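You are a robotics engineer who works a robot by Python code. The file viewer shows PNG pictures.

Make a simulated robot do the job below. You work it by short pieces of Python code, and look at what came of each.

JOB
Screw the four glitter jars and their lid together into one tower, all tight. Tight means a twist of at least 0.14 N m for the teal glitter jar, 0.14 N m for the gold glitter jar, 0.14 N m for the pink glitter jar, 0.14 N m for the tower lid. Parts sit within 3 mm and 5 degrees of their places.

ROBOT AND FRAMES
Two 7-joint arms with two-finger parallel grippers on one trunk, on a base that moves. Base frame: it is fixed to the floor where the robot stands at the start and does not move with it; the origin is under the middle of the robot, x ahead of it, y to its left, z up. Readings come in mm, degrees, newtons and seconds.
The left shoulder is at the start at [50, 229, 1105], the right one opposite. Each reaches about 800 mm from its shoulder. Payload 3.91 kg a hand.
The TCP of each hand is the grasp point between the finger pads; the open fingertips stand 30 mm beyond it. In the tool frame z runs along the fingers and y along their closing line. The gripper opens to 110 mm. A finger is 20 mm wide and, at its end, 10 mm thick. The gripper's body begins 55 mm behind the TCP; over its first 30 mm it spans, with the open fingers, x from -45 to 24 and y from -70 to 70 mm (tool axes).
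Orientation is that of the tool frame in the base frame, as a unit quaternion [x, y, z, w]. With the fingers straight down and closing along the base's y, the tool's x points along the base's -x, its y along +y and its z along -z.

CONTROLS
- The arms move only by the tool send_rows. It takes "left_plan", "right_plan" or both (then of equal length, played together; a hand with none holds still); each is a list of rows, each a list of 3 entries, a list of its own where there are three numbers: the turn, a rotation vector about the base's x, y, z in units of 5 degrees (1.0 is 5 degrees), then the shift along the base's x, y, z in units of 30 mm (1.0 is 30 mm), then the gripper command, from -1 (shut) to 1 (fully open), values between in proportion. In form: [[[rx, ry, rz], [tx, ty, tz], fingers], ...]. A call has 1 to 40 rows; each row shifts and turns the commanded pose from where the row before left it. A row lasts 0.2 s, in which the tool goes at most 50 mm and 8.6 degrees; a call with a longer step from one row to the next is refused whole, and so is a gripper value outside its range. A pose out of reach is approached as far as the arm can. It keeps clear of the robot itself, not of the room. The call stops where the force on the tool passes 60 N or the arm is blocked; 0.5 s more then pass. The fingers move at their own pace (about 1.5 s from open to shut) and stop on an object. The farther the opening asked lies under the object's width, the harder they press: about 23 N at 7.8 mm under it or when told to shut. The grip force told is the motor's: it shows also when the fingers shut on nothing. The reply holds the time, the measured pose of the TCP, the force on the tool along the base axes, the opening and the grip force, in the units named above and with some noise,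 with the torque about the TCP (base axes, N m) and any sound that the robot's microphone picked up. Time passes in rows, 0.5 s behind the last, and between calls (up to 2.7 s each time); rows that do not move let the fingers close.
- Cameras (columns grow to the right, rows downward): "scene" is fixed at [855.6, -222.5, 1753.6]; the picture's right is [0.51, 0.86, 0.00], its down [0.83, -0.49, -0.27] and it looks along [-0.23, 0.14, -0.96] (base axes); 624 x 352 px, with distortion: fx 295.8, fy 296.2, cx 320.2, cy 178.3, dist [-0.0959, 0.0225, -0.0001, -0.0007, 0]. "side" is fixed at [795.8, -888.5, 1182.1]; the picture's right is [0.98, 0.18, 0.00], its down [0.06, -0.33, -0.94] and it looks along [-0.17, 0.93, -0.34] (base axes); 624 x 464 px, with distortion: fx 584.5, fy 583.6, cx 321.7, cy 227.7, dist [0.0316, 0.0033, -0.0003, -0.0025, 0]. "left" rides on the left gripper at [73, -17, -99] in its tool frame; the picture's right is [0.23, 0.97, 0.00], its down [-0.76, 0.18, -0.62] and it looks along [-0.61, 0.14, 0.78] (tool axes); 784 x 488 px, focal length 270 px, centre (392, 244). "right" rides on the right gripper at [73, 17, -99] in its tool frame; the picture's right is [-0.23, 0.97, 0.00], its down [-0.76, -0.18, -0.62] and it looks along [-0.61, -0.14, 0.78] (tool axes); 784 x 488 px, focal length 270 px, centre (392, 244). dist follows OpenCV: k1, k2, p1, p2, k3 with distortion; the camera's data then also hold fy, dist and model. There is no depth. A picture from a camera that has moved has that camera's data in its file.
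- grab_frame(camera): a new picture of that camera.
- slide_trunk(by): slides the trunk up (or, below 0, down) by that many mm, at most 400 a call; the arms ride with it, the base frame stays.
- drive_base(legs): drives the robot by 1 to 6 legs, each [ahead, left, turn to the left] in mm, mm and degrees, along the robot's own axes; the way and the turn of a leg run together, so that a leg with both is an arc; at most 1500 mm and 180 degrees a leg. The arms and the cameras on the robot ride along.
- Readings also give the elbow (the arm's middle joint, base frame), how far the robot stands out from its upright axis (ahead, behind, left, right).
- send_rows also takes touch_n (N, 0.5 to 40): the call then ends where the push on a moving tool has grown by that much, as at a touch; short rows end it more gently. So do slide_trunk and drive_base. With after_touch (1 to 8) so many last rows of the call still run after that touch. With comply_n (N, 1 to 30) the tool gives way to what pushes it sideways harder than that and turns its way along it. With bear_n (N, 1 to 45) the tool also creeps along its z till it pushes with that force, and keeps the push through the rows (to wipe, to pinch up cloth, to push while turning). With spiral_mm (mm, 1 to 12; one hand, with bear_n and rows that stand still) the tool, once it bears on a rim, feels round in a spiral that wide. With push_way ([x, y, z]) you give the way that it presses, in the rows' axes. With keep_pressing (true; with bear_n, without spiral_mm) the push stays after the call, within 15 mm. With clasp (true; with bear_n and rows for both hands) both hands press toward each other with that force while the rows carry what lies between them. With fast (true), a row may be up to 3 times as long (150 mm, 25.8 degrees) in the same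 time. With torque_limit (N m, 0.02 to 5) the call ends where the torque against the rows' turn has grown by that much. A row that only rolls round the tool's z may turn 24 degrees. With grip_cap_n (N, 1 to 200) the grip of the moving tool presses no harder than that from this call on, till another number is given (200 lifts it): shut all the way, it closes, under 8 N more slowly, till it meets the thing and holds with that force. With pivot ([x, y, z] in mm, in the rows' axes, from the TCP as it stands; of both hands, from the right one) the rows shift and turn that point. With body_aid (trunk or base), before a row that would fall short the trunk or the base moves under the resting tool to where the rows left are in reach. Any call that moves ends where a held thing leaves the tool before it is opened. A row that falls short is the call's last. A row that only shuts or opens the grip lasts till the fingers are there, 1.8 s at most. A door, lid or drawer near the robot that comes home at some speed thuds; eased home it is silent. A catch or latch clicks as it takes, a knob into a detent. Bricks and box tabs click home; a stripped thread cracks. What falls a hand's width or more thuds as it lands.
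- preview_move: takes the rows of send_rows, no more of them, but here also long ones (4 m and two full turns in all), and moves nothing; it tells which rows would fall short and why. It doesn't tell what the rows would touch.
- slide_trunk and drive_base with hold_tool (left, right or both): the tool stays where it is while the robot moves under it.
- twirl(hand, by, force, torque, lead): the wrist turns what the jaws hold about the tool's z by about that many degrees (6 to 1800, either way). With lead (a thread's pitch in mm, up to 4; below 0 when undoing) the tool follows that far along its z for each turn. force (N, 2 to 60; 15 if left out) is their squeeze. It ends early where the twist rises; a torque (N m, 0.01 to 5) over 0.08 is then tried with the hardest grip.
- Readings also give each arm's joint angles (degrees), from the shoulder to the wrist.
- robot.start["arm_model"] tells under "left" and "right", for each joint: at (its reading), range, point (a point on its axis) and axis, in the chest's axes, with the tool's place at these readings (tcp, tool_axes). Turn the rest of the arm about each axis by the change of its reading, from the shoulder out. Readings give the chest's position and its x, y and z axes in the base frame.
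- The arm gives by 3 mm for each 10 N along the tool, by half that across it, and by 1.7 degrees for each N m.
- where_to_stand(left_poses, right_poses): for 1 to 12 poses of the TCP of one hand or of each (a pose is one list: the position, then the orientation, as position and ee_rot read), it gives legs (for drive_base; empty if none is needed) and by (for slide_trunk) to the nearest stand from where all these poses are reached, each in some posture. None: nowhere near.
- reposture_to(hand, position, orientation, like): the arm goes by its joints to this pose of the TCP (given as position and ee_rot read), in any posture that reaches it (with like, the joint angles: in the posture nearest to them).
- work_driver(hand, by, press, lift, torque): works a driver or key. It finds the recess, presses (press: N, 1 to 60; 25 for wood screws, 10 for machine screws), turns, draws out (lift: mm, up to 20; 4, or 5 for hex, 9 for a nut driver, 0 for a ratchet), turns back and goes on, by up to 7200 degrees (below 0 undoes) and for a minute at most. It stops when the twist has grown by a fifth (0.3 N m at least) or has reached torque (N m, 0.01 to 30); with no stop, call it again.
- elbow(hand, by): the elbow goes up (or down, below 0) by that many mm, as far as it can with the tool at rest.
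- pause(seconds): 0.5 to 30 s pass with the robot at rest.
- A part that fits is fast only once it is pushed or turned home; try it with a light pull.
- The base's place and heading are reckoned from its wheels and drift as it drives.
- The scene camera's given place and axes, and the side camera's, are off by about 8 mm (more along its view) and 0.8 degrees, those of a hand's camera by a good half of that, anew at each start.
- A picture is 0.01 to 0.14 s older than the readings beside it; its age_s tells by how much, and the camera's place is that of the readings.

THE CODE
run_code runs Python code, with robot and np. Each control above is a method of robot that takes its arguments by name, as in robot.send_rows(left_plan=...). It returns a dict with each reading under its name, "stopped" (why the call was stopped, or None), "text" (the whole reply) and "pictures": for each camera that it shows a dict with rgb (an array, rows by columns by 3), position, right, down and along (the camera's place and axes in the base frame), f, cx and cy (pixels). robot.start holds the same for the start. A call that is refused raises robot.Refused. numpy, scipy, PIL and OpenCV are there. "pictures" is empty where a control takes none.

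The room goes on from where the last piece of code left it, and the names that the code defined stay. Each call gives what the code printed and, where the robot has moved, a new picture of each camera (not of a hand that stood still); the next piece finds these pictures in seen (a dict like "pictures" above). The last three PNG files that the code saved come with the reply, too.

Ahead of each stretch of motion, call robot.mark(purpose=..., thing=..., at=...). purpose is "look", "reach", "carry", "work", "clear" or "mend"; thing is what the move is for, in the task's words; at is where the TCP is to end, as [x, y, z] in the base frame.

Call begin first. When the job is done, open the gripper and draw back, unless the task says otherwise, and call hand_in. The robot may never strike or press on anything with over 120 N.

Request:
begin()

```text
The code runs in /workdir/runs/start0.
time: 0.0
left_position: [516.3, 153.3, 1094.9]
left_ee_rot: [0.0, 1.0, 0.0, 0.0]
left_ft_force: [-0.1, 0.3, -0.4]
left_moment: [-0.02, -0.01, -0.01]
left_width: 110.1
left_gripper_force: 0.1
left_joint angles: [109.6, 28.5, -87.6, 75.8, 104.3, -105.4, 49.7]
left_elbow: [314.8, 359.6, 1202.3]
right_position: [395.0, -237.2, 1066.0]
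right_ee_rot: [-0.001, 1.0, 0.001, 0.0]
right_ft_force: [-0.2, 0.2, 0.1]
right_moment: [-0.03, 0.03, -0.02]
right_width: 110.2
right_gripper_force: 0.1
right_joint angles: [-25.0, 139.1, 35.7, 111.4, -48.7, 75.7, -137.9]
right_elbow: [167.3, -423.3, 1318.6]
trunk travel left (down, up): [-325.0, 178.0]
robot x, y, heading: [-0.6, 2.7, 0.1]
stands out: [564.0, 295.0, 423.0, 497.0]
chest position: [-0.0, -0.6, 1105.5]
chest axes: [[1.0, 0.0, 0.0], [0.0, 1.0, 0.0], [0.0, 0.0, 1.0]]
at 0 s; pictures: scene, right, left, side
```

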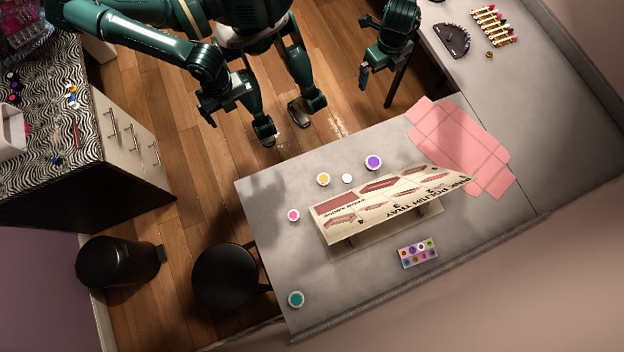

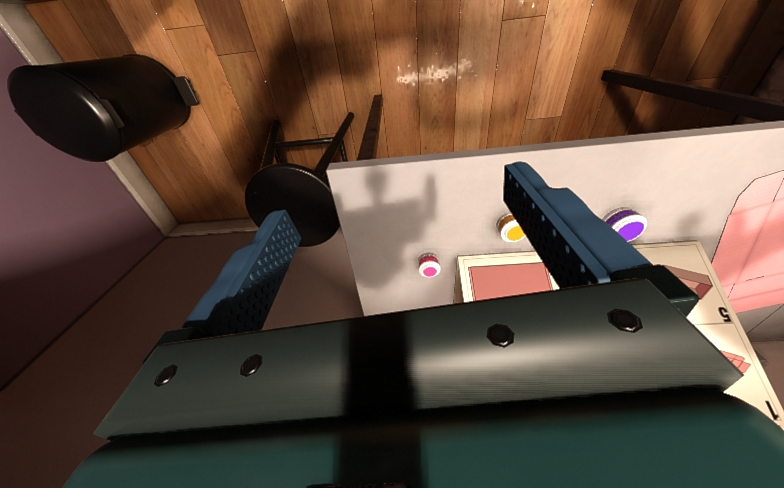

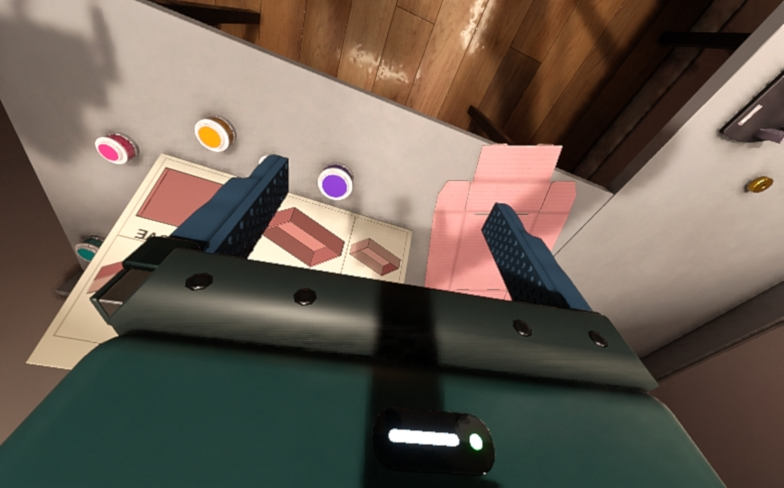

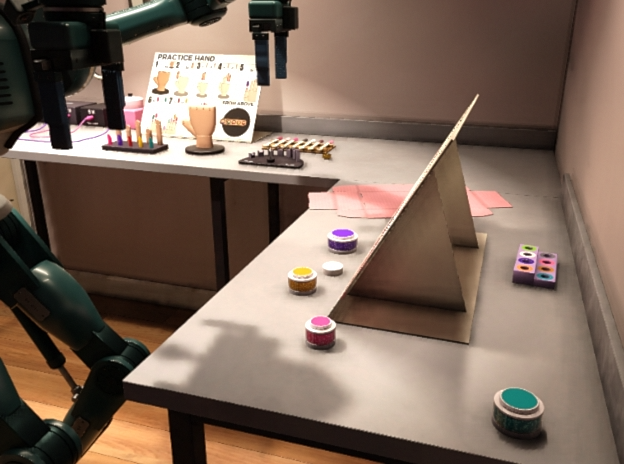

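```python
from PIL import Image
import cv2, json
print(robot.start.keys())
P=robot.start['pictures']
for k,v in P.items():
    print(k,{a:(b if a!='rgb' else b.shape) for a,b in v.items()})
def crop(pic,box,s,name):
    im=Image.fromarray(pic['rgb'].astype(np.uint8)).crop(box)
    im=im.resize((im.width*s,im.height*s),Image.BICUBIC); im.save(name)
crop(P['side'],(270,210,390,360),7,'a.png')
crop(P['side'],(470,370,570,450),8,'b.png')
crop(P['left'],(60,100,380,280),4,'c.png')
print(robot.start['arm_model'])
print([m for m in dir(robot) if not m.startswith('_')])
```

```text
dict_keys(['stopped', 'text', 'time', 'left_position', 'left_ee_rot', 'left_ft_force', 'left_moment', 'left_width', 'left_gripper_force', 'left_joint angles', 'left_elbow', 'right_position', 'right_ee_rot', 'right_ft_force', 'right_moment', 'right_width', 'right_gripper_force', 'right_joint angles', 'right_elbow', 'trunk travel left (down, up)', 'robot x, y, heading', 'stands out', 'chest position', 'chest axes', 'pictures', 'arm_model'])
scene {'position': array([ 855.6, -222.5, 1753.6]), 'right': array([0.5104, 0.8599, 0.    ]), 'down': array([ 0.8272, -0.491 , -0.2732]), 'along': array([-0.235 ,  0.1395, -0.9619]), 'f': 295.8, 'cx': 320.2, 'cy': 178.3, 'fy': 296.2, 'dist': array([-0.0959,  0.0225, -0.0001, -0.0007,  0.    ]), 'model': 'radial', 'age_s': 0.035, 'rgb': (352, 624, 3)}
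right {'position': array([ 321.8, -220.2, 1165.2]), 'right': array([2.265e-01, 9.740e-01, 7.000e-04]), 'down': array([ 0.7619, -0.1776,  0.6228]), 'along': array([ 0.6067, -0.1405, -0.7824]), 'f': 269.8, 'cx': 392.0, 'cy': 244.0, 'age_s': 0.047, 'rgb': (488, 784, 3)}
left {'position': array([ 443.8,  135.1, 1192.8]), 'right': array([-2.265e-01,  9.740e-01, -9.000e-04]), 'down': array([0.7622, 0.1778, 0.6226]), 'along': array([ 0.6065,  0.1403, -0.7826]), 'f': 269.8, 'cx': 392.0, 'cy': 244.0, 'age_s': 0.021, 'rgb': (488, 784, 3)}
side {'position': array([ 795.8, -888.5, 1182.1]), 'right': array([0.9838, 0.1793, 0.    ]), 'down': array([ 0.0602, -0.3305, -0.9419]), 'along': array([-0.1688,  0.9266, -0.336 ]), 'f': 584.5, 'cx': 321.7, 'cy': 227.7, 'fy': 583.6, 'dist': array([ 0.0316,  0.0033, -0.0003, -0.0025,  0.    ]), 'model': 'radial', 'age_s': 0.029, 'rgb': (464, 624, 3)}
{'left': {'at': [109.63, 28.49, -87.57, 75.82, 104.25, -105.44, 49.65], 'range': [[-66.0, 170.0], [-23.0, 147.0], [-147.0, 147.0], [2.0, 144.0], [-164.0, 164.0], [-115.0, 115.0], [-172.0, 172.0]], 'point': [[50.0, 164.6, 0.0], [50.0, 229.0, 0.0], [127.0, 273.4, 27.5], [315.3, 359.3, 95.5], [389.2, 302.4, 125.8], [516.5, 152.5, 180.2], [516.5, 152.5, 125.2]], 'axis': [[0.0, -1.0, 0.0], [-0.3359, 0.0, 0.9419], [-0.8278, -0.477, -0.2952], [0.3547, -0.0373, -0.9342], [-0.6242, 0.7345, -0.2663], [-0.762, -0.6475, 0.0], [0.0, 0.0001, 1.0]], 'slides': [False, False, False, False, False, False, False], 'tcp': [516.5, 152.5, -9.8], 'tool_axes': [[-1.0, -0.0002, 0.0], [-0.0002, 1.0, -0.0001], [0.0, -0.0001, -1.0]]}, 'right': {'at': [-24.99, 139.08, 35.72, 111.44, -48.74, 75.69, -137.89], 'range': [[-66.0, 170.0], [-23.0, 147.0], [-147.0, 147.0], [2.0, 144.0], [-164.0, 164.0], [-115.0, 115.0], [-172.0, 172.0]],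 'point': [[50.0, -164.6, 0.0], [50.0, -229.0, 0.0], [79.7, -289.9, 63.7], [166.9, -423.2, 212.4], [248.4, -369.8, 201.5], [395.0, -237.2, 151.1], [395.0, -237.2, 96.1]], 'axis': [[0.0, -1.0, 0.0], [-0.9064, 0.0, 0.4224], [0.3192, -0.655, 0.6849], [-0.3045, 0.6135, 0.7286], [0.7187, 0.65, -0.247], [-0.6707, 0.7417, 0.0002], [0.0, 0.0003, -1.0]], 'slides': [False, False, False, False, False, False, False], 'tcp': [395.0, -237.1, -38.9], 'tool_axes': [[-1.0, -0.0002, 0.0], [-0.0002, 1.0, 0.0003], [0.0, 0.0003, -1.0]]}}
['Refused', 'start']
at 0 s; pictures: a.png, b.png, c.png
```

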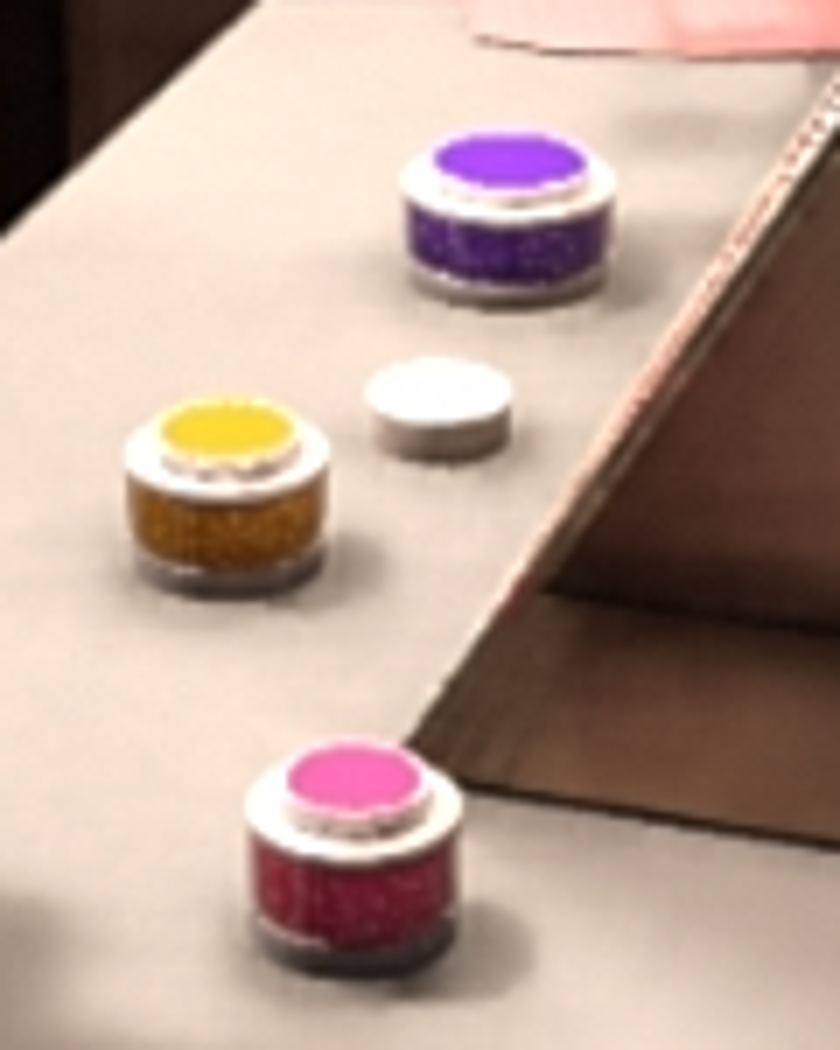

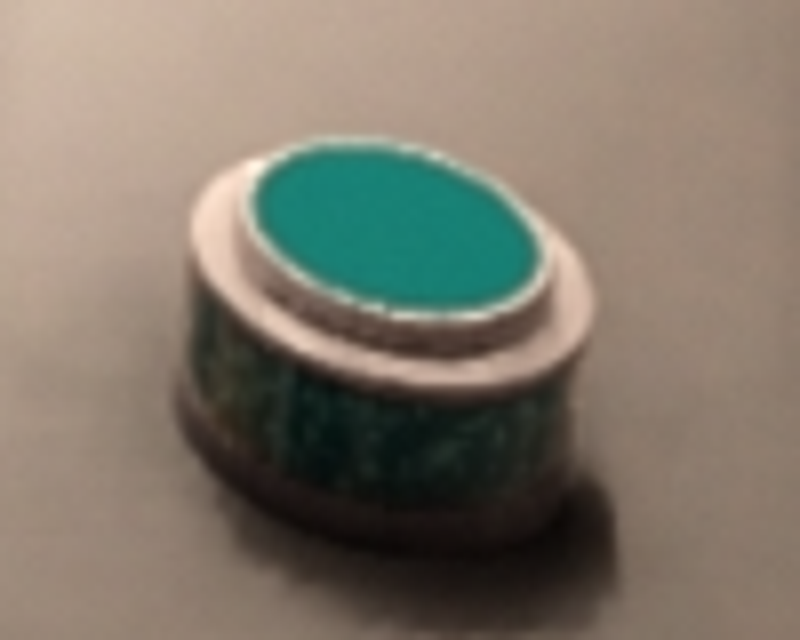

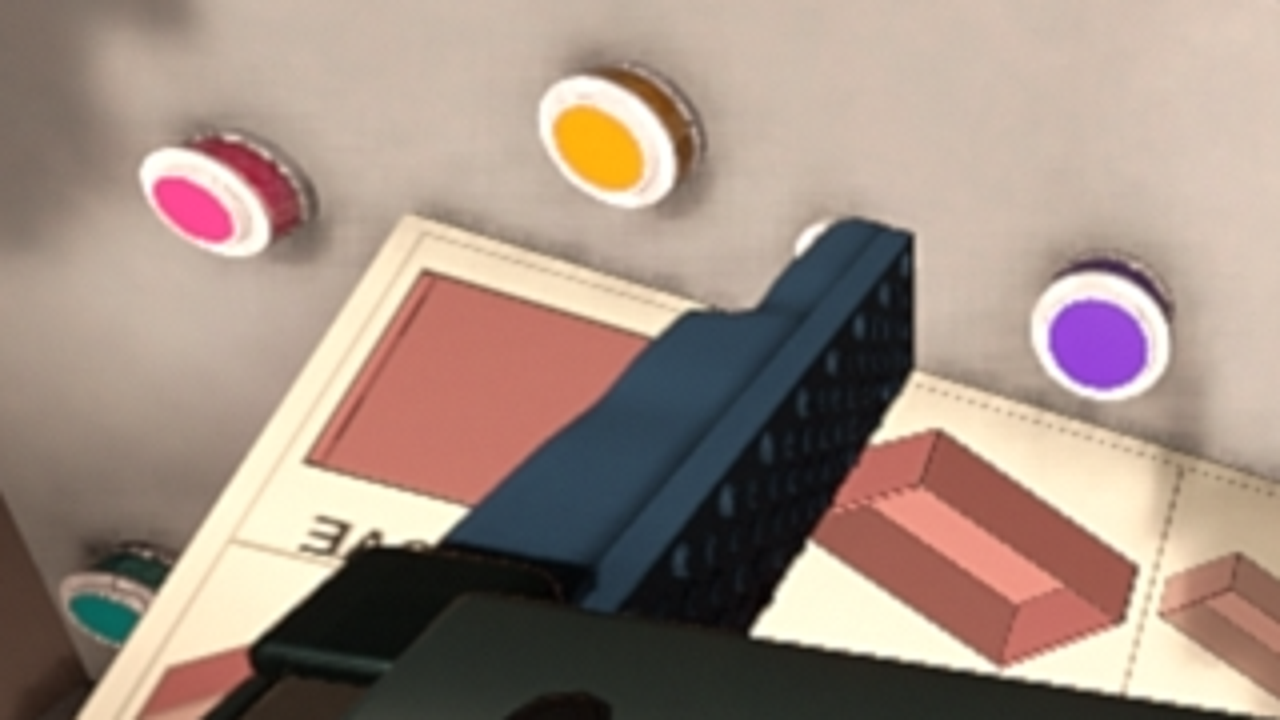

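```python
from scipy.optimize import least_squares
from scipy.spatial.transform import Rotation as Rot
from scipy import ndimage as ndi
def Kd(p):
    K=np.array([[p['f'],0,p['cx']],[0,p.get('fy',p['f']),p['cy']],[0,0,1.]])
    return K,np.array(p.get('dist',np.zeros(5)),float)
def Rm(p): return np.array([p['right'],p['down'],p['along']],float)
def ray(p,u,v):
    K,d=Kd(p); x=cv2.undistortPoints(np.array([[[u,v]]],float),K,d)[0,0]
    r=Rm(p).T@np.array([x[0],x[1],1]); return r/np.linalg.norm(r)
def proj(p,X):
    X=np.atleast_2d(np.array(X,float)); K,d=Kd(p)
    c=(X-p['position'])@Rm(p).T
    return cv2.projectPoints(c,np.zeros(3),np.zeros(3),K,d)[0][:,0]
def onz(p,u,v,z):
    r=ray(p,u,v); o=np.array(p['position'],float); return o+r*(z-o[2])/r[2]
def tri(obs):
    A=np.zeros((3,3));b=np.zeros(3)
    for p,u,v in obs:
        r=ray(p,u,v);M=np.eye(3)-np.outer(r,r);A+=M;b+=M@p['position']
    X=np.linalg.solve(A,b)
    return X,[np.round(proj(p,X)[0]-[u,v],1) for p,u,v in obs]
def blob(p,u,v,tol=40,R=40):
    im=p['rgb'].astype(float); c=im[int(v)-1:int(v)+2,int(u)-1:int(u)+2].reshape(-1,3).mean(0)
    m=np.linalg.norm(im-c,axis=2)<tol
    l,_=ndi.label(m); mm=l==l[int(v),int(u)]
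    ys,xs=np.nonzero(mm); return xs.mean(),ys.mean(),mm.sum()
seeds={'purple':{'scene':(373,161),'side':(343,233),'left':(335,186),'right':(630,229)},
'gold':{'scene':(323,178),'side':(302,271),'left':(209,137),'right':(513,233)},
'pink':{'scene':(293,215),'side':(320,321),'left':(108,152),'right':(429,271)},
'teal':{'scene':(296,299),'side':(519,398)},
}
B={}
for n,s in seeds.items():
    obs=[]
    for c,(u,v) in s.items():
        x,y,a=blob(P[c],u,v,55); B[n,c]=(x,y,a); obs.append((P[c],x,y)); print(n,c,round(x,1),round(y,1),a)
    print(n,tri(obs))
    print('  fixed only',tri(obs[:2]))
print(tri([(P['scene'],347,178),(P['side'],332.7,266.5)]))
crop(P['scene'],(220,80,540,350),4,'a.png')
crop(P['right'],(400,190,700,310),4,'b.png')
```

```text
purple scene 373.0 161.4 89
purple side 342.3 232.5 103
purple left 334.0 185.6 400
purple right 630.9 230.0 303
purple (array([655.59528138,  95.2617481 , 813.16975308]), [array([-2.1, -2.2]), array([0.7, 2.9]), array([2.4, 5.7]), array([-0.8,  0.9])])
  fixed only (array([660.42207408,  95.66211791, 817.51922402]), [array([-1. , -1.5]), array([3.4, 0.7])])
gold scene 323.2 178.0 55
gold side 301.8 271.0 90
gold left 209.3 136.6 286
gold right 515.1 233.2 153
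gold (array([620.00582415, -81.05252178, 811.92555366]), [array([-2.6, -1.9]), array([1.6, 2.8]), array([2.6, 5.7]), array([ 1.9, -0. ])])
  fixed only (array([623.46925834, -77.78350398, 813.82310796]), [array([-1.2, -1.7]), array([4.3, 1. ])])
pink scene 292.6 214.5 45
pink side 320.2 320.8 136
pink left 108.0 151.9 186
pink right 429.4 271.2 87
pink (array([ 675.27275536, -227.91459707,  810.34103051]), [array([-2.5, -1.6]), array([1.4, 3. ]), array([2.4, 4.5]), array([2.2, 0. ])])
  fixed only (array([ 678.34431961, -223.93028069,  811.5097    ]), [array([-1. , -1.5]), array([4.3, 0.9])])
teal scene 295.7 299.2 98
teal side 519.0 398.2 501
teal (array([ 909.67433012, -342.10144237,  807.90529636]), [array([-0.4, -1.2]), array([3.6, 0.5])])
  fixed only (array([ 909.67433012, -342.10144237,  807.90529636]), [array([-0.4, -1.2]), array([3.6, 0.5])])
(array([659.84257765,  -5.10419953, 793.39164969]), [array([-1.1, -1.6]), array([3.8, 0.8])])
at 0 s; pictures: a.png, b.png
```

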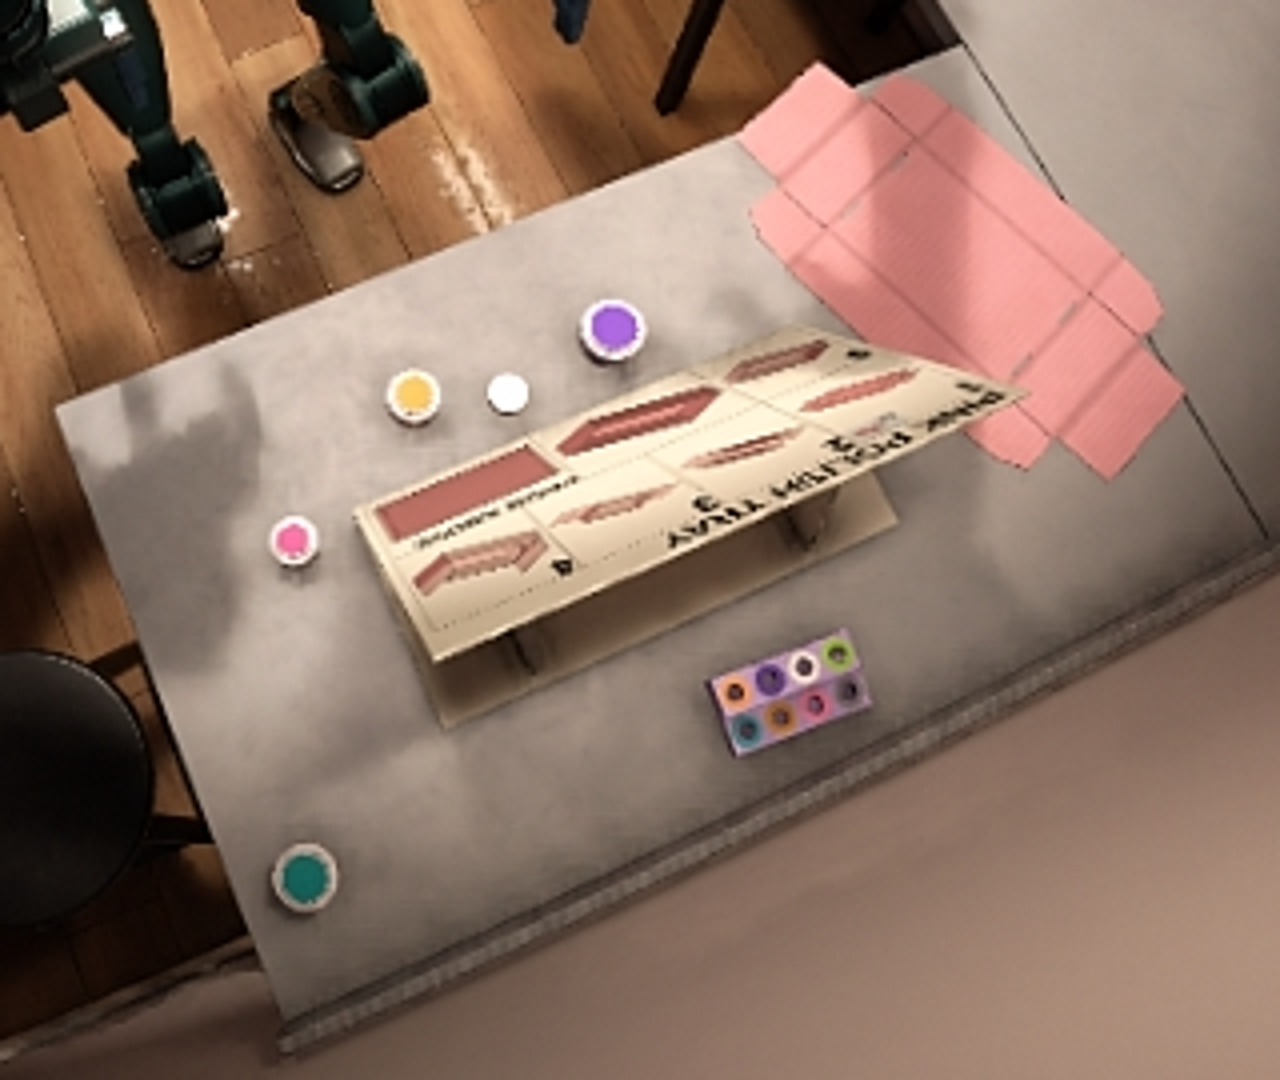

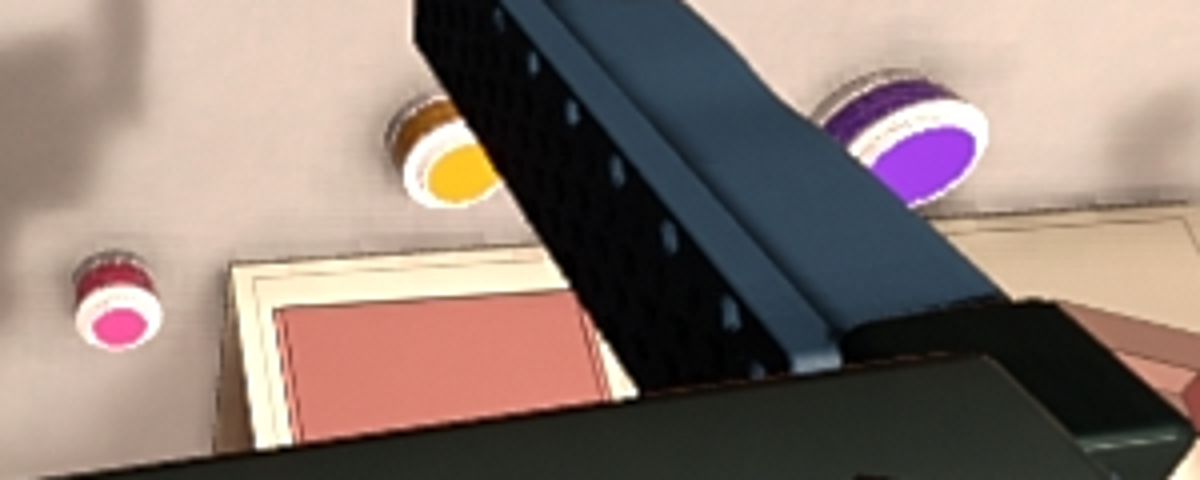

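```python
S,D,L,R=P['scene'],P['side'],P['left'],P['right']
def sc(x,y): return (220+x/4-0.5,80+y/4-0.5)
print('table corner',tri([(S,*sc(57,408)),(D,123,380),(R,327,166)]))
print('sign bottom near',tri([(S,*sc(354,512)),(D,327.5,317),(L,162,154),(R,458,256)]))
print('sign top far',tri([(S,*sc(1030,392)),(D,478,95)]))
print('sign base back near',tri([(S,*sc(446,728)),(D,469,342)]))
print('sign base back far',tri([(S,*sc(897,520)),(D,488,234)]))
print('sign bottom far',tri([(S,*sc(790,325)),(L,412,230),(R,697,241)]))
for z in (775,780):
  print(z,'edge',onz(S,*sc(57,408),z),onz(S,*sc(735,135),z),onz(S,*sc(965,45),z),onz(S,*sc(280,1030),z))
print('sign top near',onz(S,*sc(435,660),1040))
for (n,c),(x,y,a) in B.items():
    pass
X={'purple':[656,95,812],'gold':[620,-81,812],'pink':[675,-228,811],'teal':[909,-342,810],'lid':[657,-7,793]}
for n,w in {'purple':218/7,'gold':204/7,'pink':219/7,'lid':148/7,'teal':405/8}.items():
    d=(np.array(X[n])-D['position'])@D['along']; print(n,d,w*d/584.5)
for n,w in {'purple':154/7,'gold':133/7,'pink':135/7,'teal':290/8}.items():
    d=(np.array(X[n])-D['position'])@D['along']; print(n,'top',w*d/584.5)
crop(D,(0,0,624,464),2,'a.png')
crop(S,(0,0,624,352),2,'b.png')
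```

```text
table corner (array([ 462.5789706 , -347.25746396,  774.3794283 ]), [array([-2.4, -2.1]), array([2.9, 4.3]), array([4.2, 3.1])])
sign bottom near (array([ 675.19864101, -171.81290278,  784.99491733]), [array([-2.4, -1.9]), array([1.2, 3.5]), array([2.6, 4.4]), array([1.8, 0.8])])
sign top far (array([ 883.11291769,  222.42561203, 1052.4387296 ]), [array([-0.5, -0.8]), array([1.4, 0.1])])
sign base back near (array([ 868.92892824, -192.10877807,  782.64779143]), [array([-0.5, -1. ]), array([2.8, 0.4])])
sign base back far (array([923.68621285, 218.34752492, 788.69720706]), [array([-0.2, -0.3]), array([0.6, 0.1])])
sign bottom far (array([732.51760371, 243.06951791, 779.30055019]), [array([-1. , -0.7]), array([1.1, 4.5]), array([-3. , -2.4])])
775 edge [ 473.95976516 -343.26632969  775.        ] [558.27788994 313.1373768  775.        ] [591.75923633 568.89439198 775.        ] [1002.14420556 -418.45798812  775.        ]
780 edge [ 475.90969483 -342.64929347  780.        ] [559.79700965 310.4006234  780.        ] [593.10728847 564.85088906 780.        ] [1001.39546141 -417.45677216  780.        ]
sign top near [ 831.03542919 -185.70322176 1040.        ]
purple 1059.2629399999998 56.43879284370035
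gold 902.25814 44.98610792130025
pink 757.09994 40.5242299547843
lid 970.96494 35.12228061102285
teal 612.3043399999999 53.033203100940966
purple top 39.86960595380667
gold top 29.329178203592814
pink top 24.98068969815471
teal top 37.97439234388366
at 0 s; pictures: a.png, b.png
```

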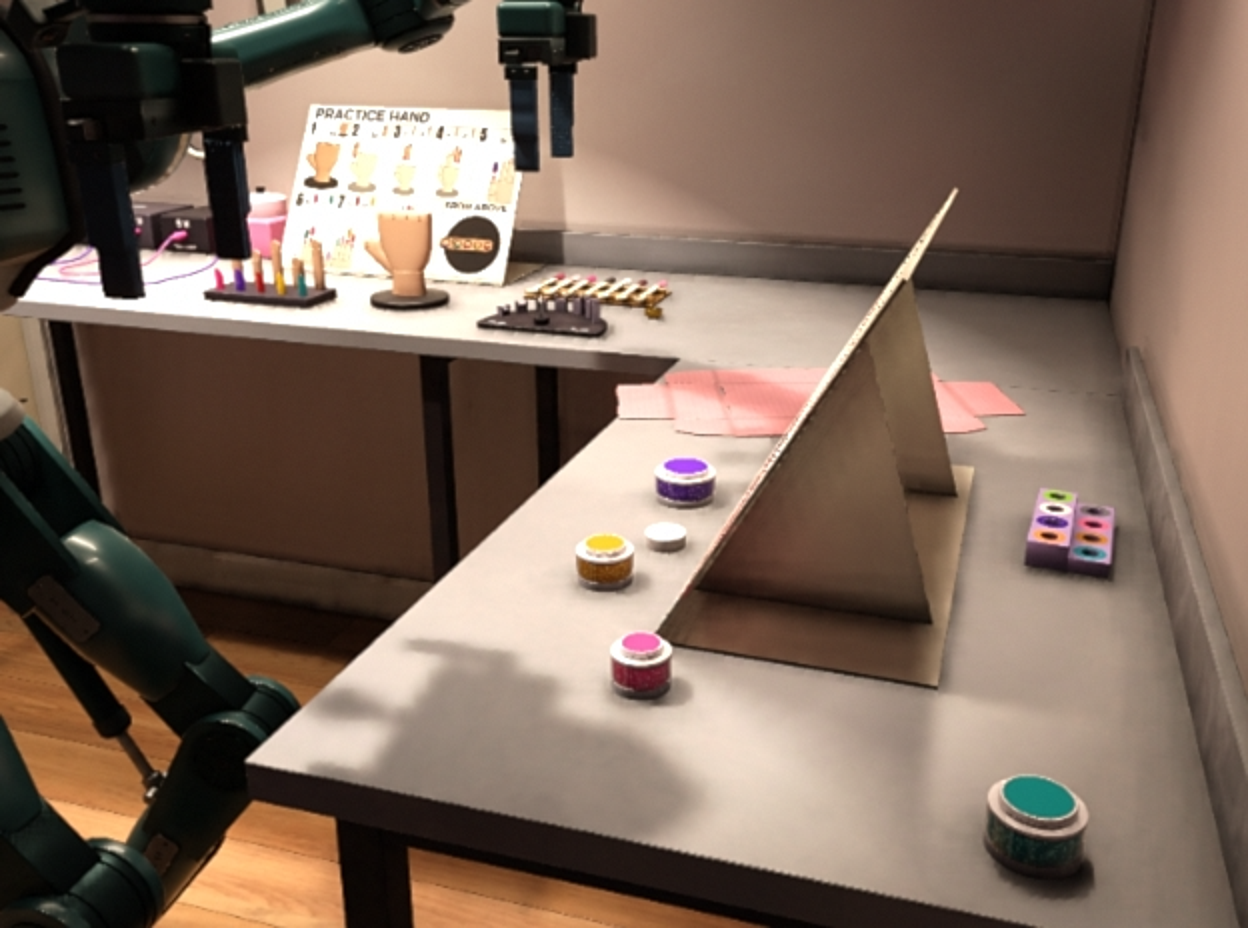

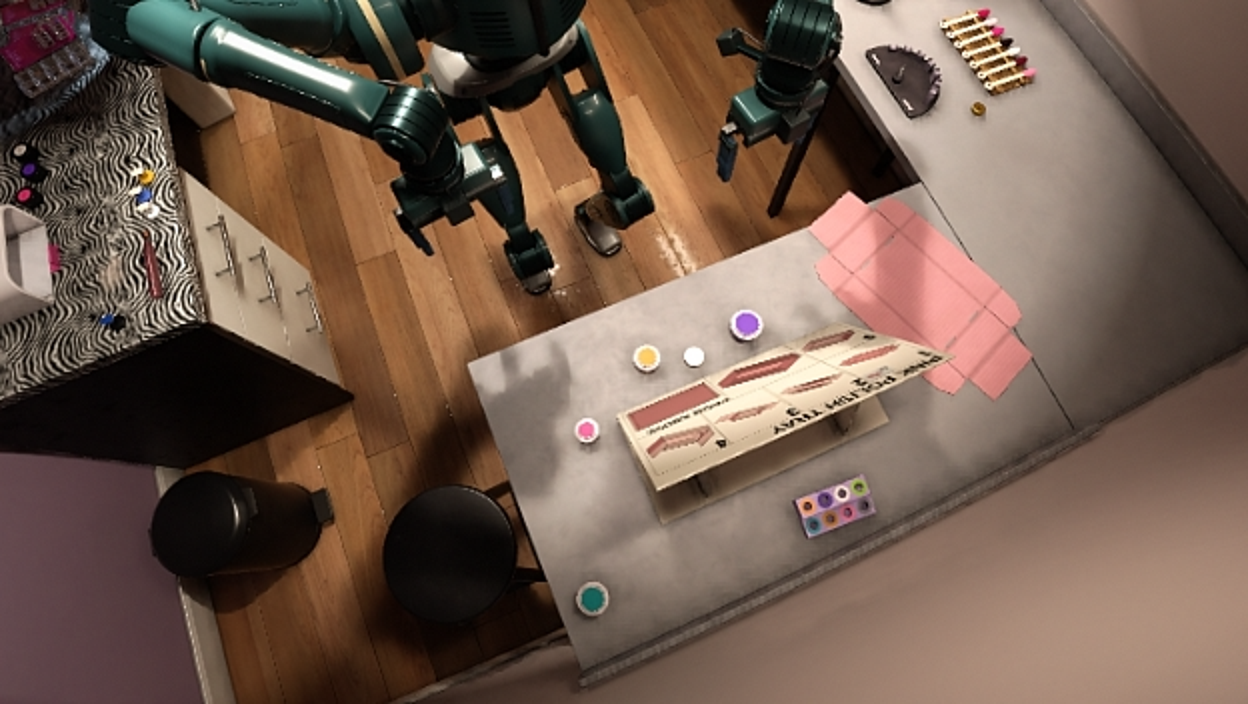

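```python
def avg(cam,n=6):
    ps=[robot.grab_frame(camera=cam)['pictures'][cam] for _ in range(n)]
    p=dict(ps[-1]); p['rgb']=np.mean([q['rgb'].astype(float) for q in ps],0); return p
D0=avg('side');S0=avg('scene');L0=avg('left');R0=avg('right')
def show(p,box,s,name,gamma=1.0,pts=(),lines=()):
    a=(255*(np.clip(p['rgb'],0,255)/255.)**gamma).astype(np.uint8)
    im=Image.fromarray(a).crop(box); im=np.array(im.resize((im.width*s,im.height*s),Image.BICUBIC))
    f=lambda q:((q-np.array(box[:2])+0.5)*s-0.5)
    for X_ in pts:
        q=f(proj(p,X_)[0]); cv2.circle(im,(int(round(q[0])),int(round(q[1]))),3,(255,0,0),-1)
    for Ls in lines:
        q=f(proj(p,Ls)); cv2.polylines(im,[np.round(q*16).astype(np.int32)],False,(0,255,0),1,cv2.LINE_AA,4)
    Image.fromarray(im).save(name)
def T(pos,q,pts): return np.array(pos)+Rot.from_quat(q).apply(pts)
st=robot.start
def box(x0,x1,y0,y1,z0,z1):
    c=lambda z:[[x0,y0,z],[x1,y0,z],[x1,y1,z],[x0,y1,z],[x0,y0,z]]
    return [np.array(c(z0)),np.array(c(z1))]+[np.array([c(z0)[i],c(z1)[i]]) for i in range(4)]
ln=[];pts=[]
for h in('left','right'):
    for b in box(-45,24,-70,70,-85,-55)+box(-10,10,55,65,-55,30)+box(-10,10,-65,-55,-55,30):
        ln.append(T(st[h+'_position'],st[h+'_ee_rot'],b))
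    pts.append(P[h]['position'])
show(D0,(0,0,330,170),4,'a.png',0.5,pts,ln)
show(D0,(0,0,330,170),4,'b.png',0.5)
show(S0,(170,0,440,170),5,'c.png',0.55,pts)
```

```text
at 0 s; pictures: a.png, b.png, c.png
```

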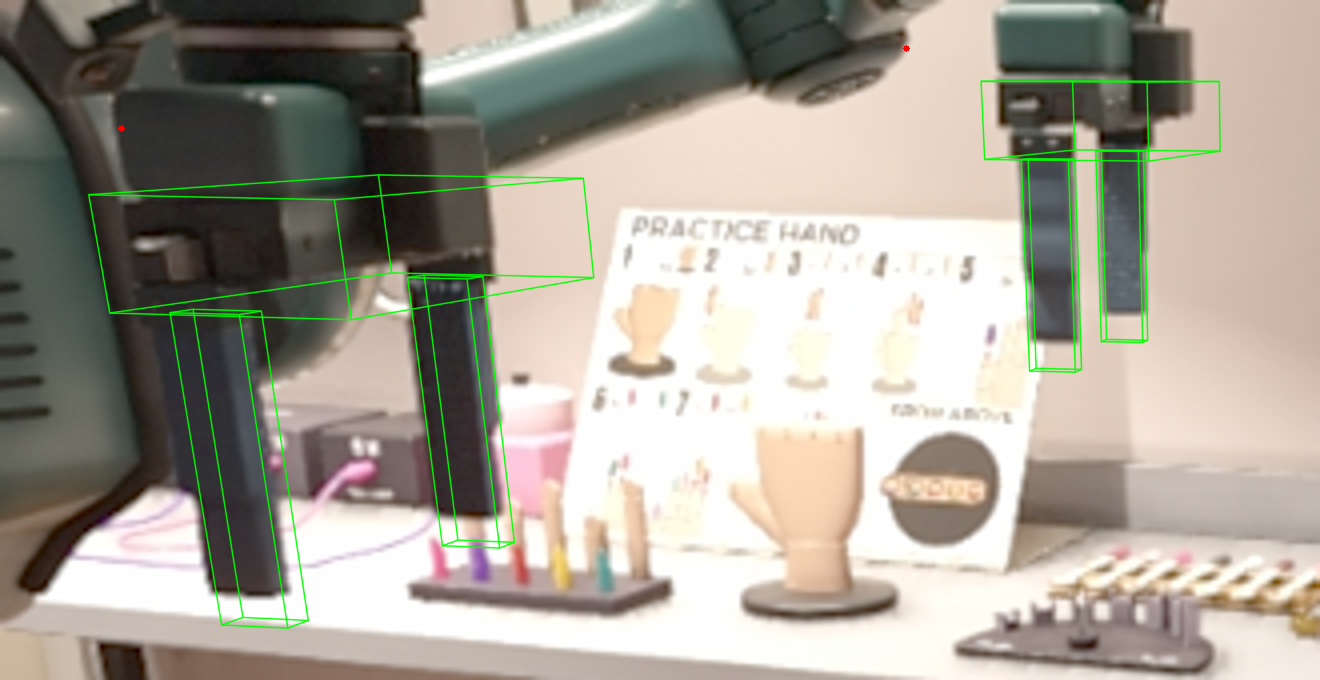

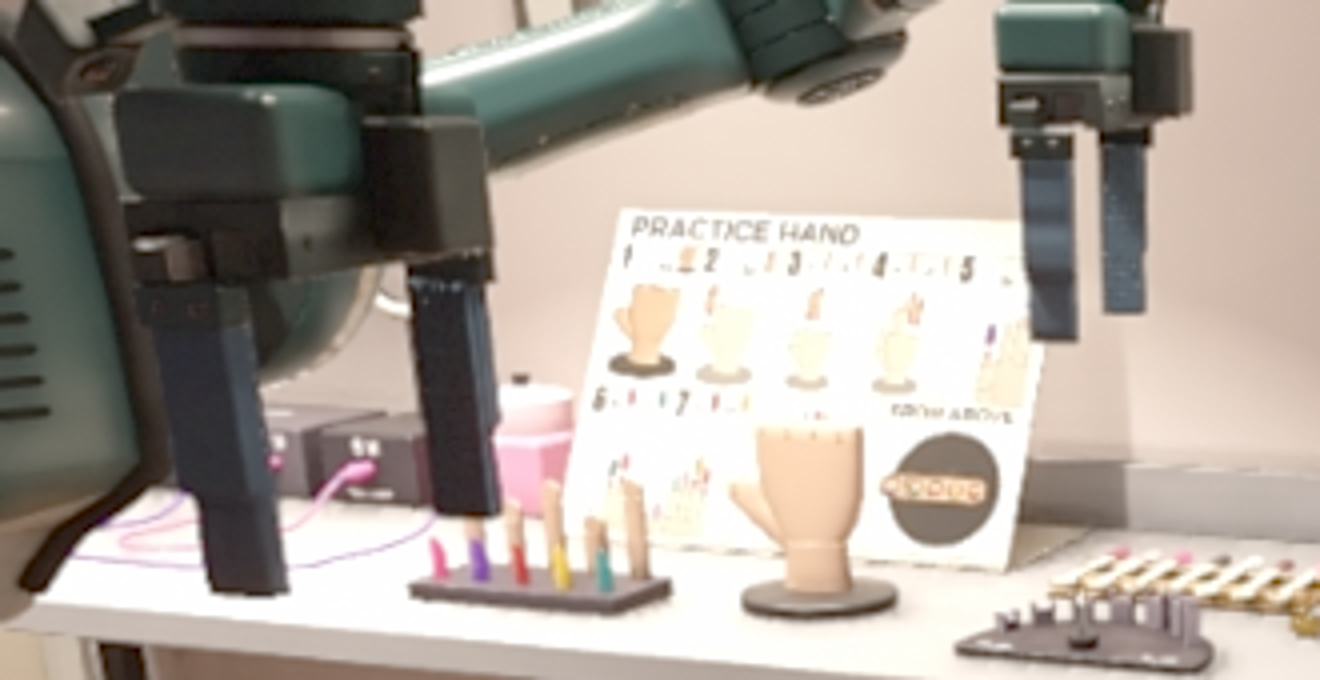

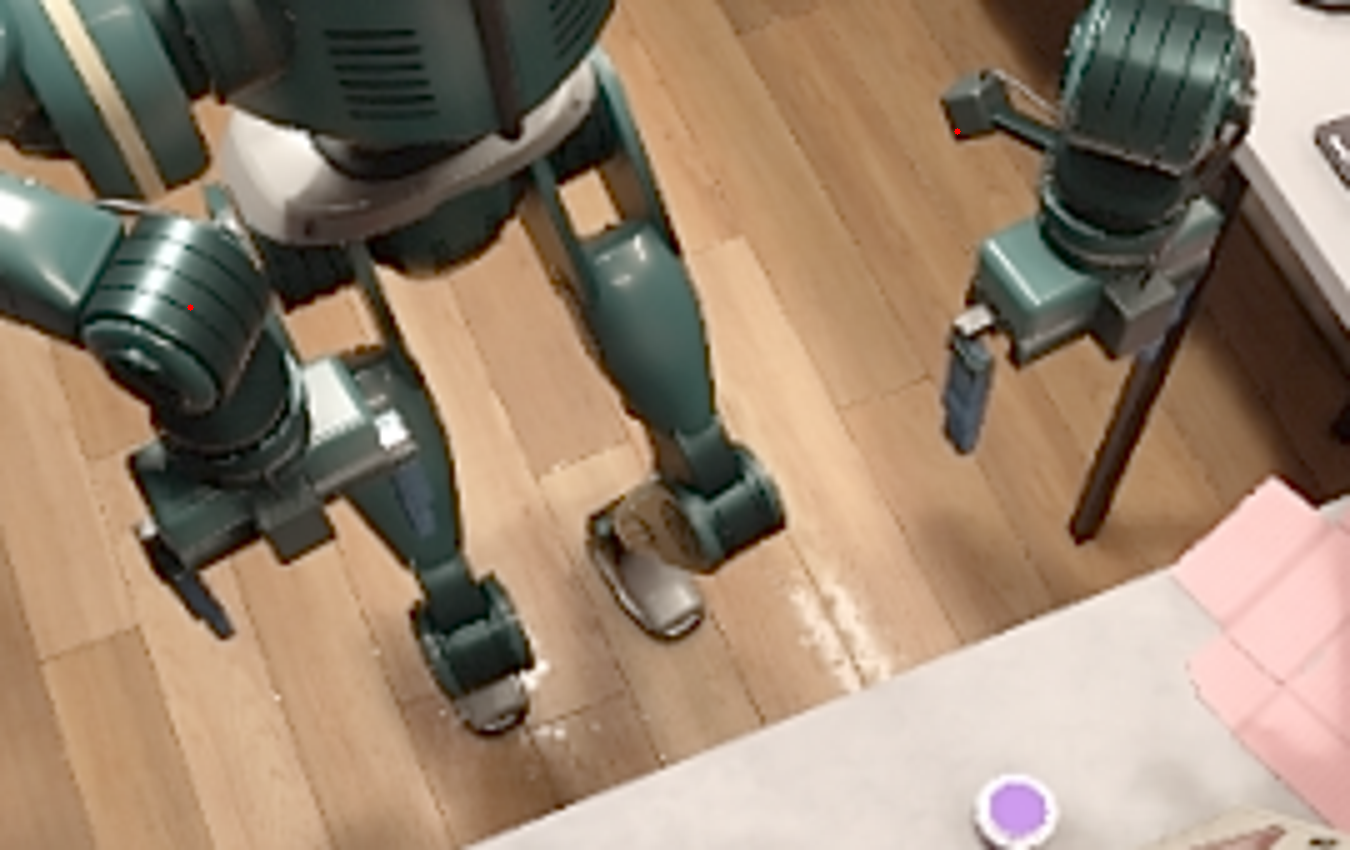

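```python
def fingers(w):
    out=[]
    for s in(1,-1):
        out+=box(-10,10,s*w/2,s*(w/2+10),0,30)
    return out
for h,p,nm in(('left',L0,'a.png'),('right',R0,'b.png')):
    ln=[T(st[h+'_position'],st[h+'_ee_rot'],b) for b in fingers(110)]
    show(p,(220,135,580,265),4,nm,0.5,(),ln)
def qdown(az):  # tool x toward azimuth az, z down
    x=np.array([np.cos(np.radians(az)),np.sin(np.radians(az)),0]);z=np.array([0,0,-1.]);return Rot.from_matrix(np.c_[x,np.cross(z,x),z])
def qtilt(yaw,th):
    c,s=np.cos(np.radians(th)),np.sin(np.radians(th));d=np.array([np.cos(np.radians(yaw)),np.sin(np.radians(yaw)),0])
    z=c*d-s*np.array([0,0,1.]);x=s*d+c*np.array([0,0,1.]);return Rot.from_matrix(np.c_[x,np.cross(z,x),z])
pose=lambda p,r:[float(a) for a in p]+[float(a) for a in r.as_quat()]
rp=[pose([909,-342,825],qdown(180)),pose([909,-342,880],qdown(180)),pose([656,95,850],qdown(200)),pose([656,95,960],qdown(200)),pose([620,-81,825],qdown(180)),pose([675,-228,825],qdown(180)),pose([657,-7,812],qdown(180))]
rl=qtilt(-50,21)
lp=[pose(np.array([656,95,794])-24*rl.as_matrix()[:,2],rl)]
print(robot.where_to_stand(left_poses=lp,right_poses=rp)['text'])
print('knee R',tri([(S0,264,128),(D0,130,362)]))
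show(D0,(0,150,330,464),3,'c.png',0.6)
```

```text
legs: [[375.0, 75.0, 0.0]]
by: 0.0
knee R (array([ 325.5859602 , -147.87516155,  674.3805401 ]), [array([4.4, 5. ]), array([-15.9,  -5.5])])
at 0 s; pictures: scene, side, a.png, b.png, c.png
```

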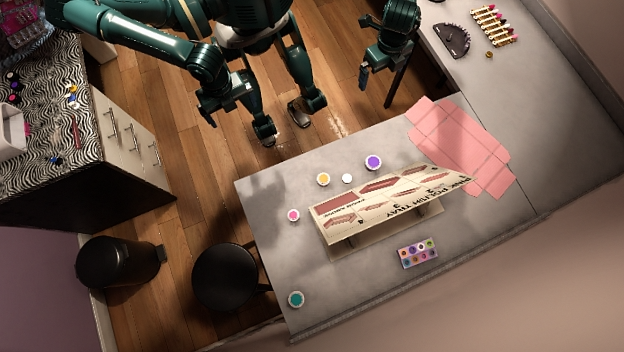

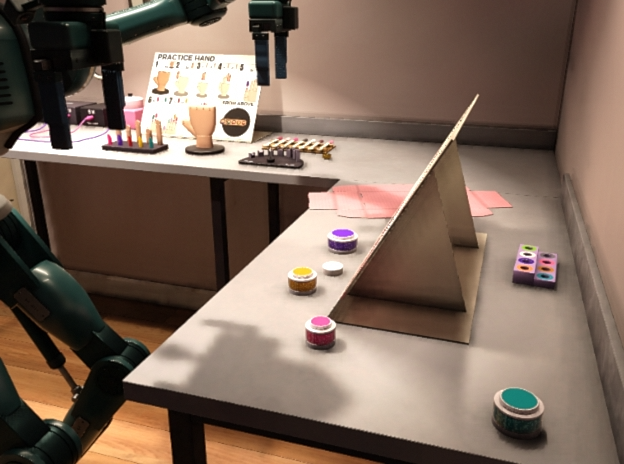

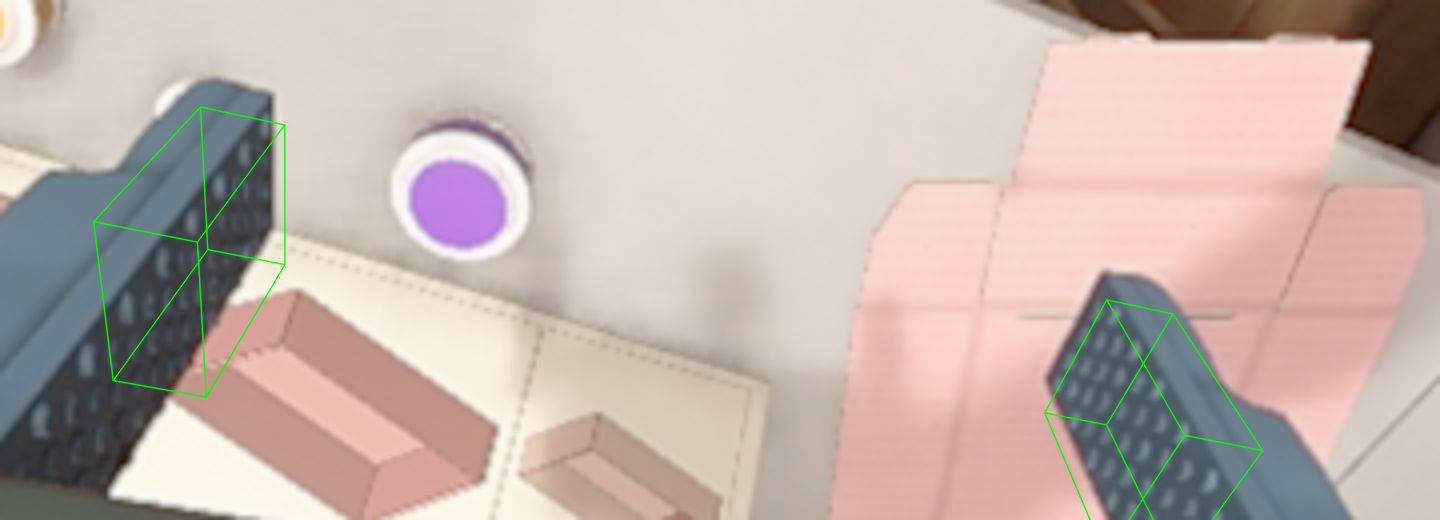

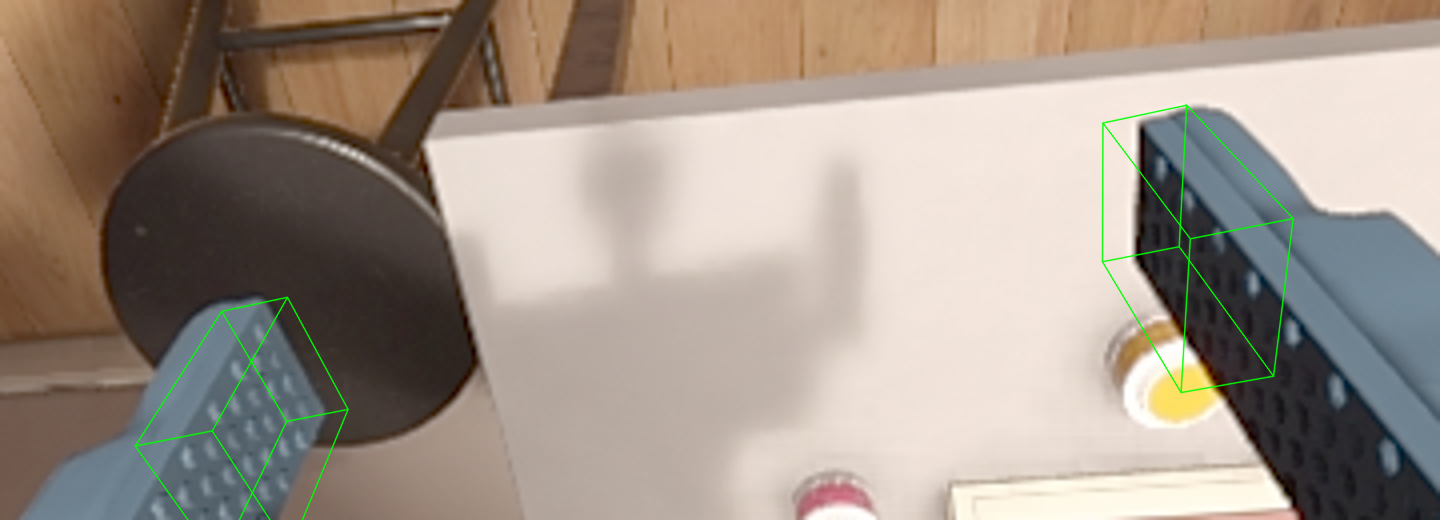

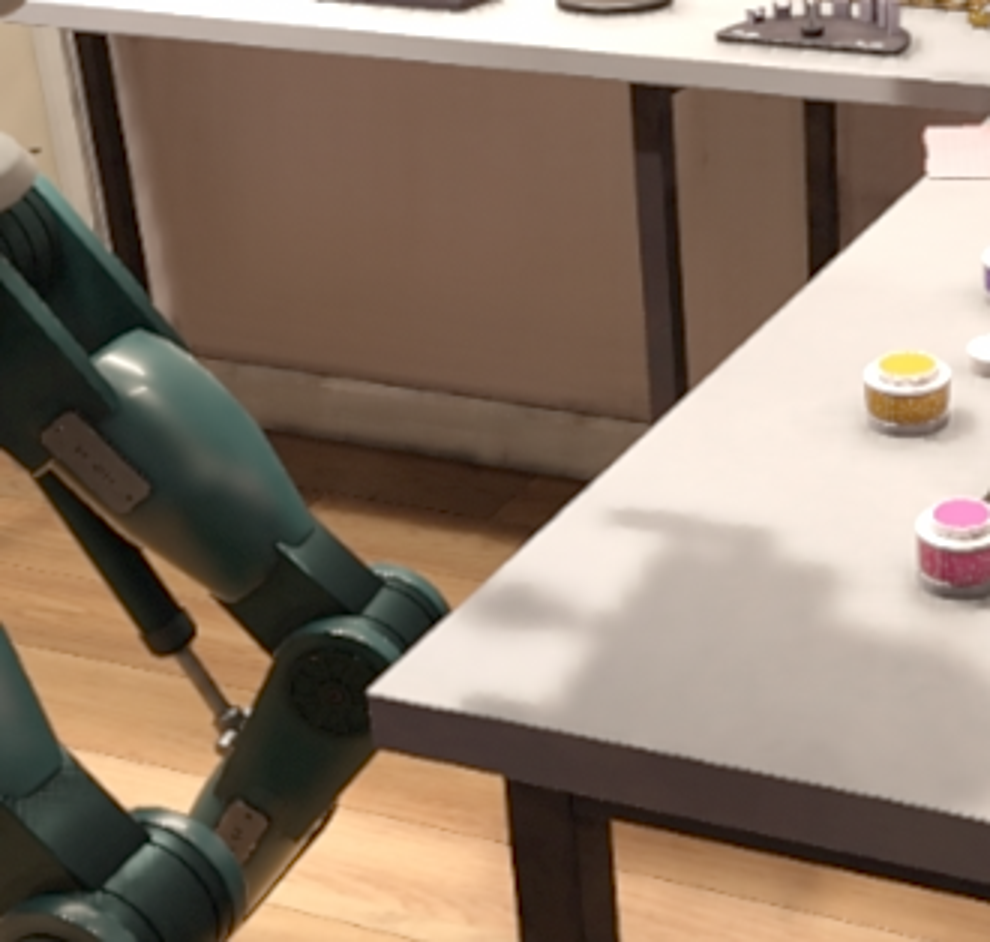

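```python
import copy
def disc_edge(p,u,v,nr=48,rmax=None,white=0.9):
    """subpixel edge of a coloured disc next to a white rim"""
    im=p['rgb'].astype(float)
    x,y,a=blob(p,u,v,55); r0=np.sqrt(a/np.pi)
    c=np.array([ndi.map_coordinates(im[...,k],[[y],[x]],order=1)[0] for k in range(3)])
    k=int(np.argmin(c)); pts=[]
    for t in np.linspace(0,2*np.pi,nr,endpoint=False):
        rr=np.arange(0,r0*2.2+4,0.1); xs=x+rr*np.cos(t); ys=y+rr*np.sin(t)
        pr=np.stack([ndi.map_coordinates(im[...,j],[ys,xs],order=1) for j in range(3)],1)
        dev=np.linalg.norm(pr-c,axis=1); i0=np.argmax(dev>30)
        if i0==0: continue
        seg=pr[i0:i0+30,k]; pk=seg.max()
        if pk<c[k]+70: continue
        th=(c[k]+pk)/2; j=np.argmax(pr[:,k]>th)
        if j==0 or j>i0+25: continue
        f=(th-pr[j-1,k])/(pr[j,k]-pr[j-1,k]); r=rr[j-1]+0.1*f
        pts.append([x+r*np.cos(t),y+r*np.sin(t)])
    return np.array(pts)
def corr(p,c):
    q=dict(p); Rc=Rm(p).T
    U,_,Vt=np.linalg.svd(Rc); Rc=U@Vt
    q['position']=np.array(p['position'],float)+Rc@c[:3]
    Rn=Rc@Rot.from_rotvec(np.radians(c[3:6])).as_matrix()
    q['right'],q['down'],q['along']=Rn.T; return q
def rays(p,uv):
    K,d=Kd(p); x=cv2.undistortPoints(np.array(uv,float).reshape(-1,1,2),K,d)[:,0]
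    return np.c_[x,np.ones(len(x))]@Rm(p)
def onzs(p,uv,z):
    r=rays(p,uv); o=p['position']; return o+r*((z-o[2])/r[:,2])[:,None]
def circ_res(p,uv,c,r):
    W=onzs(p,uv,c[2]); d=W[:,:2]-c[:2]; n=d/np.linalg.norm(d,axis=1)[:,None]
    C=np.c_[c[:2]+r*n,np.full(len(n),c[2])]; tg=np.c_[-n[:,1],n[:,0],np.zeros(len(n))]
    a=proj(p,C); t=proj(p,C+0.2*tg)-a; t/=np.linalg.norm(t,axis=1)[:,None]; e=uv-a
    return e[:,0]*t[:,1]-e[:,1]*t[:,0]
pics0={'scene':S0,'side':D0,'left':L0,'right':R0}
E0={}
for n,s in seeds.items():
    for c,(u,v) in s.items():
        E0[n,c]=disc_edge(pics0[c],u,v); print(n,c,len(E0[n,c]))
f4=lambda x,y,o=(220,135),s=4:((x+0.5)/s-0.5+o[0],(y+0.5)/s-0.5+o[1])
tips={'left':[([10,-55,30],f4(273,94)),([-10,-55,30],f4(274,232)),([10,55,30],f4(1104,271)),([-10,55,30],f4(1046,379))],
'right':[([10,-55,30],f4(264,298)),([-10,-55,30],f4(323,407)),([10,55,30],f4(1140,124)),([-10,55,30],f4(1136,261))]}
show(D0,(35,100,135,160),12,'a.png',0.5)
show(D0,(240,50,300,100),16,'b.png',0.5)
show(S0,(330,0,430,100),12,'c.png',0.5)
print('left knee',tri([(S0,317,102),(D0,125,357)]))
```

```text
purple scene 48
purple side 48
purple left 48
purple right 39
gold scene 48
gold side 48
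gold left 48
gold right 39
pink scene 48
pink side 38
pink left 48
pink right 48
teal scene 48
teal side 48
left knee (array([183.50468003, 144.74465155, 472.15299113]), [array([-2.4, -2.5]), array([7.6, 1.9])])
at 0 s; pictures: a.png, b.png, c.png
```

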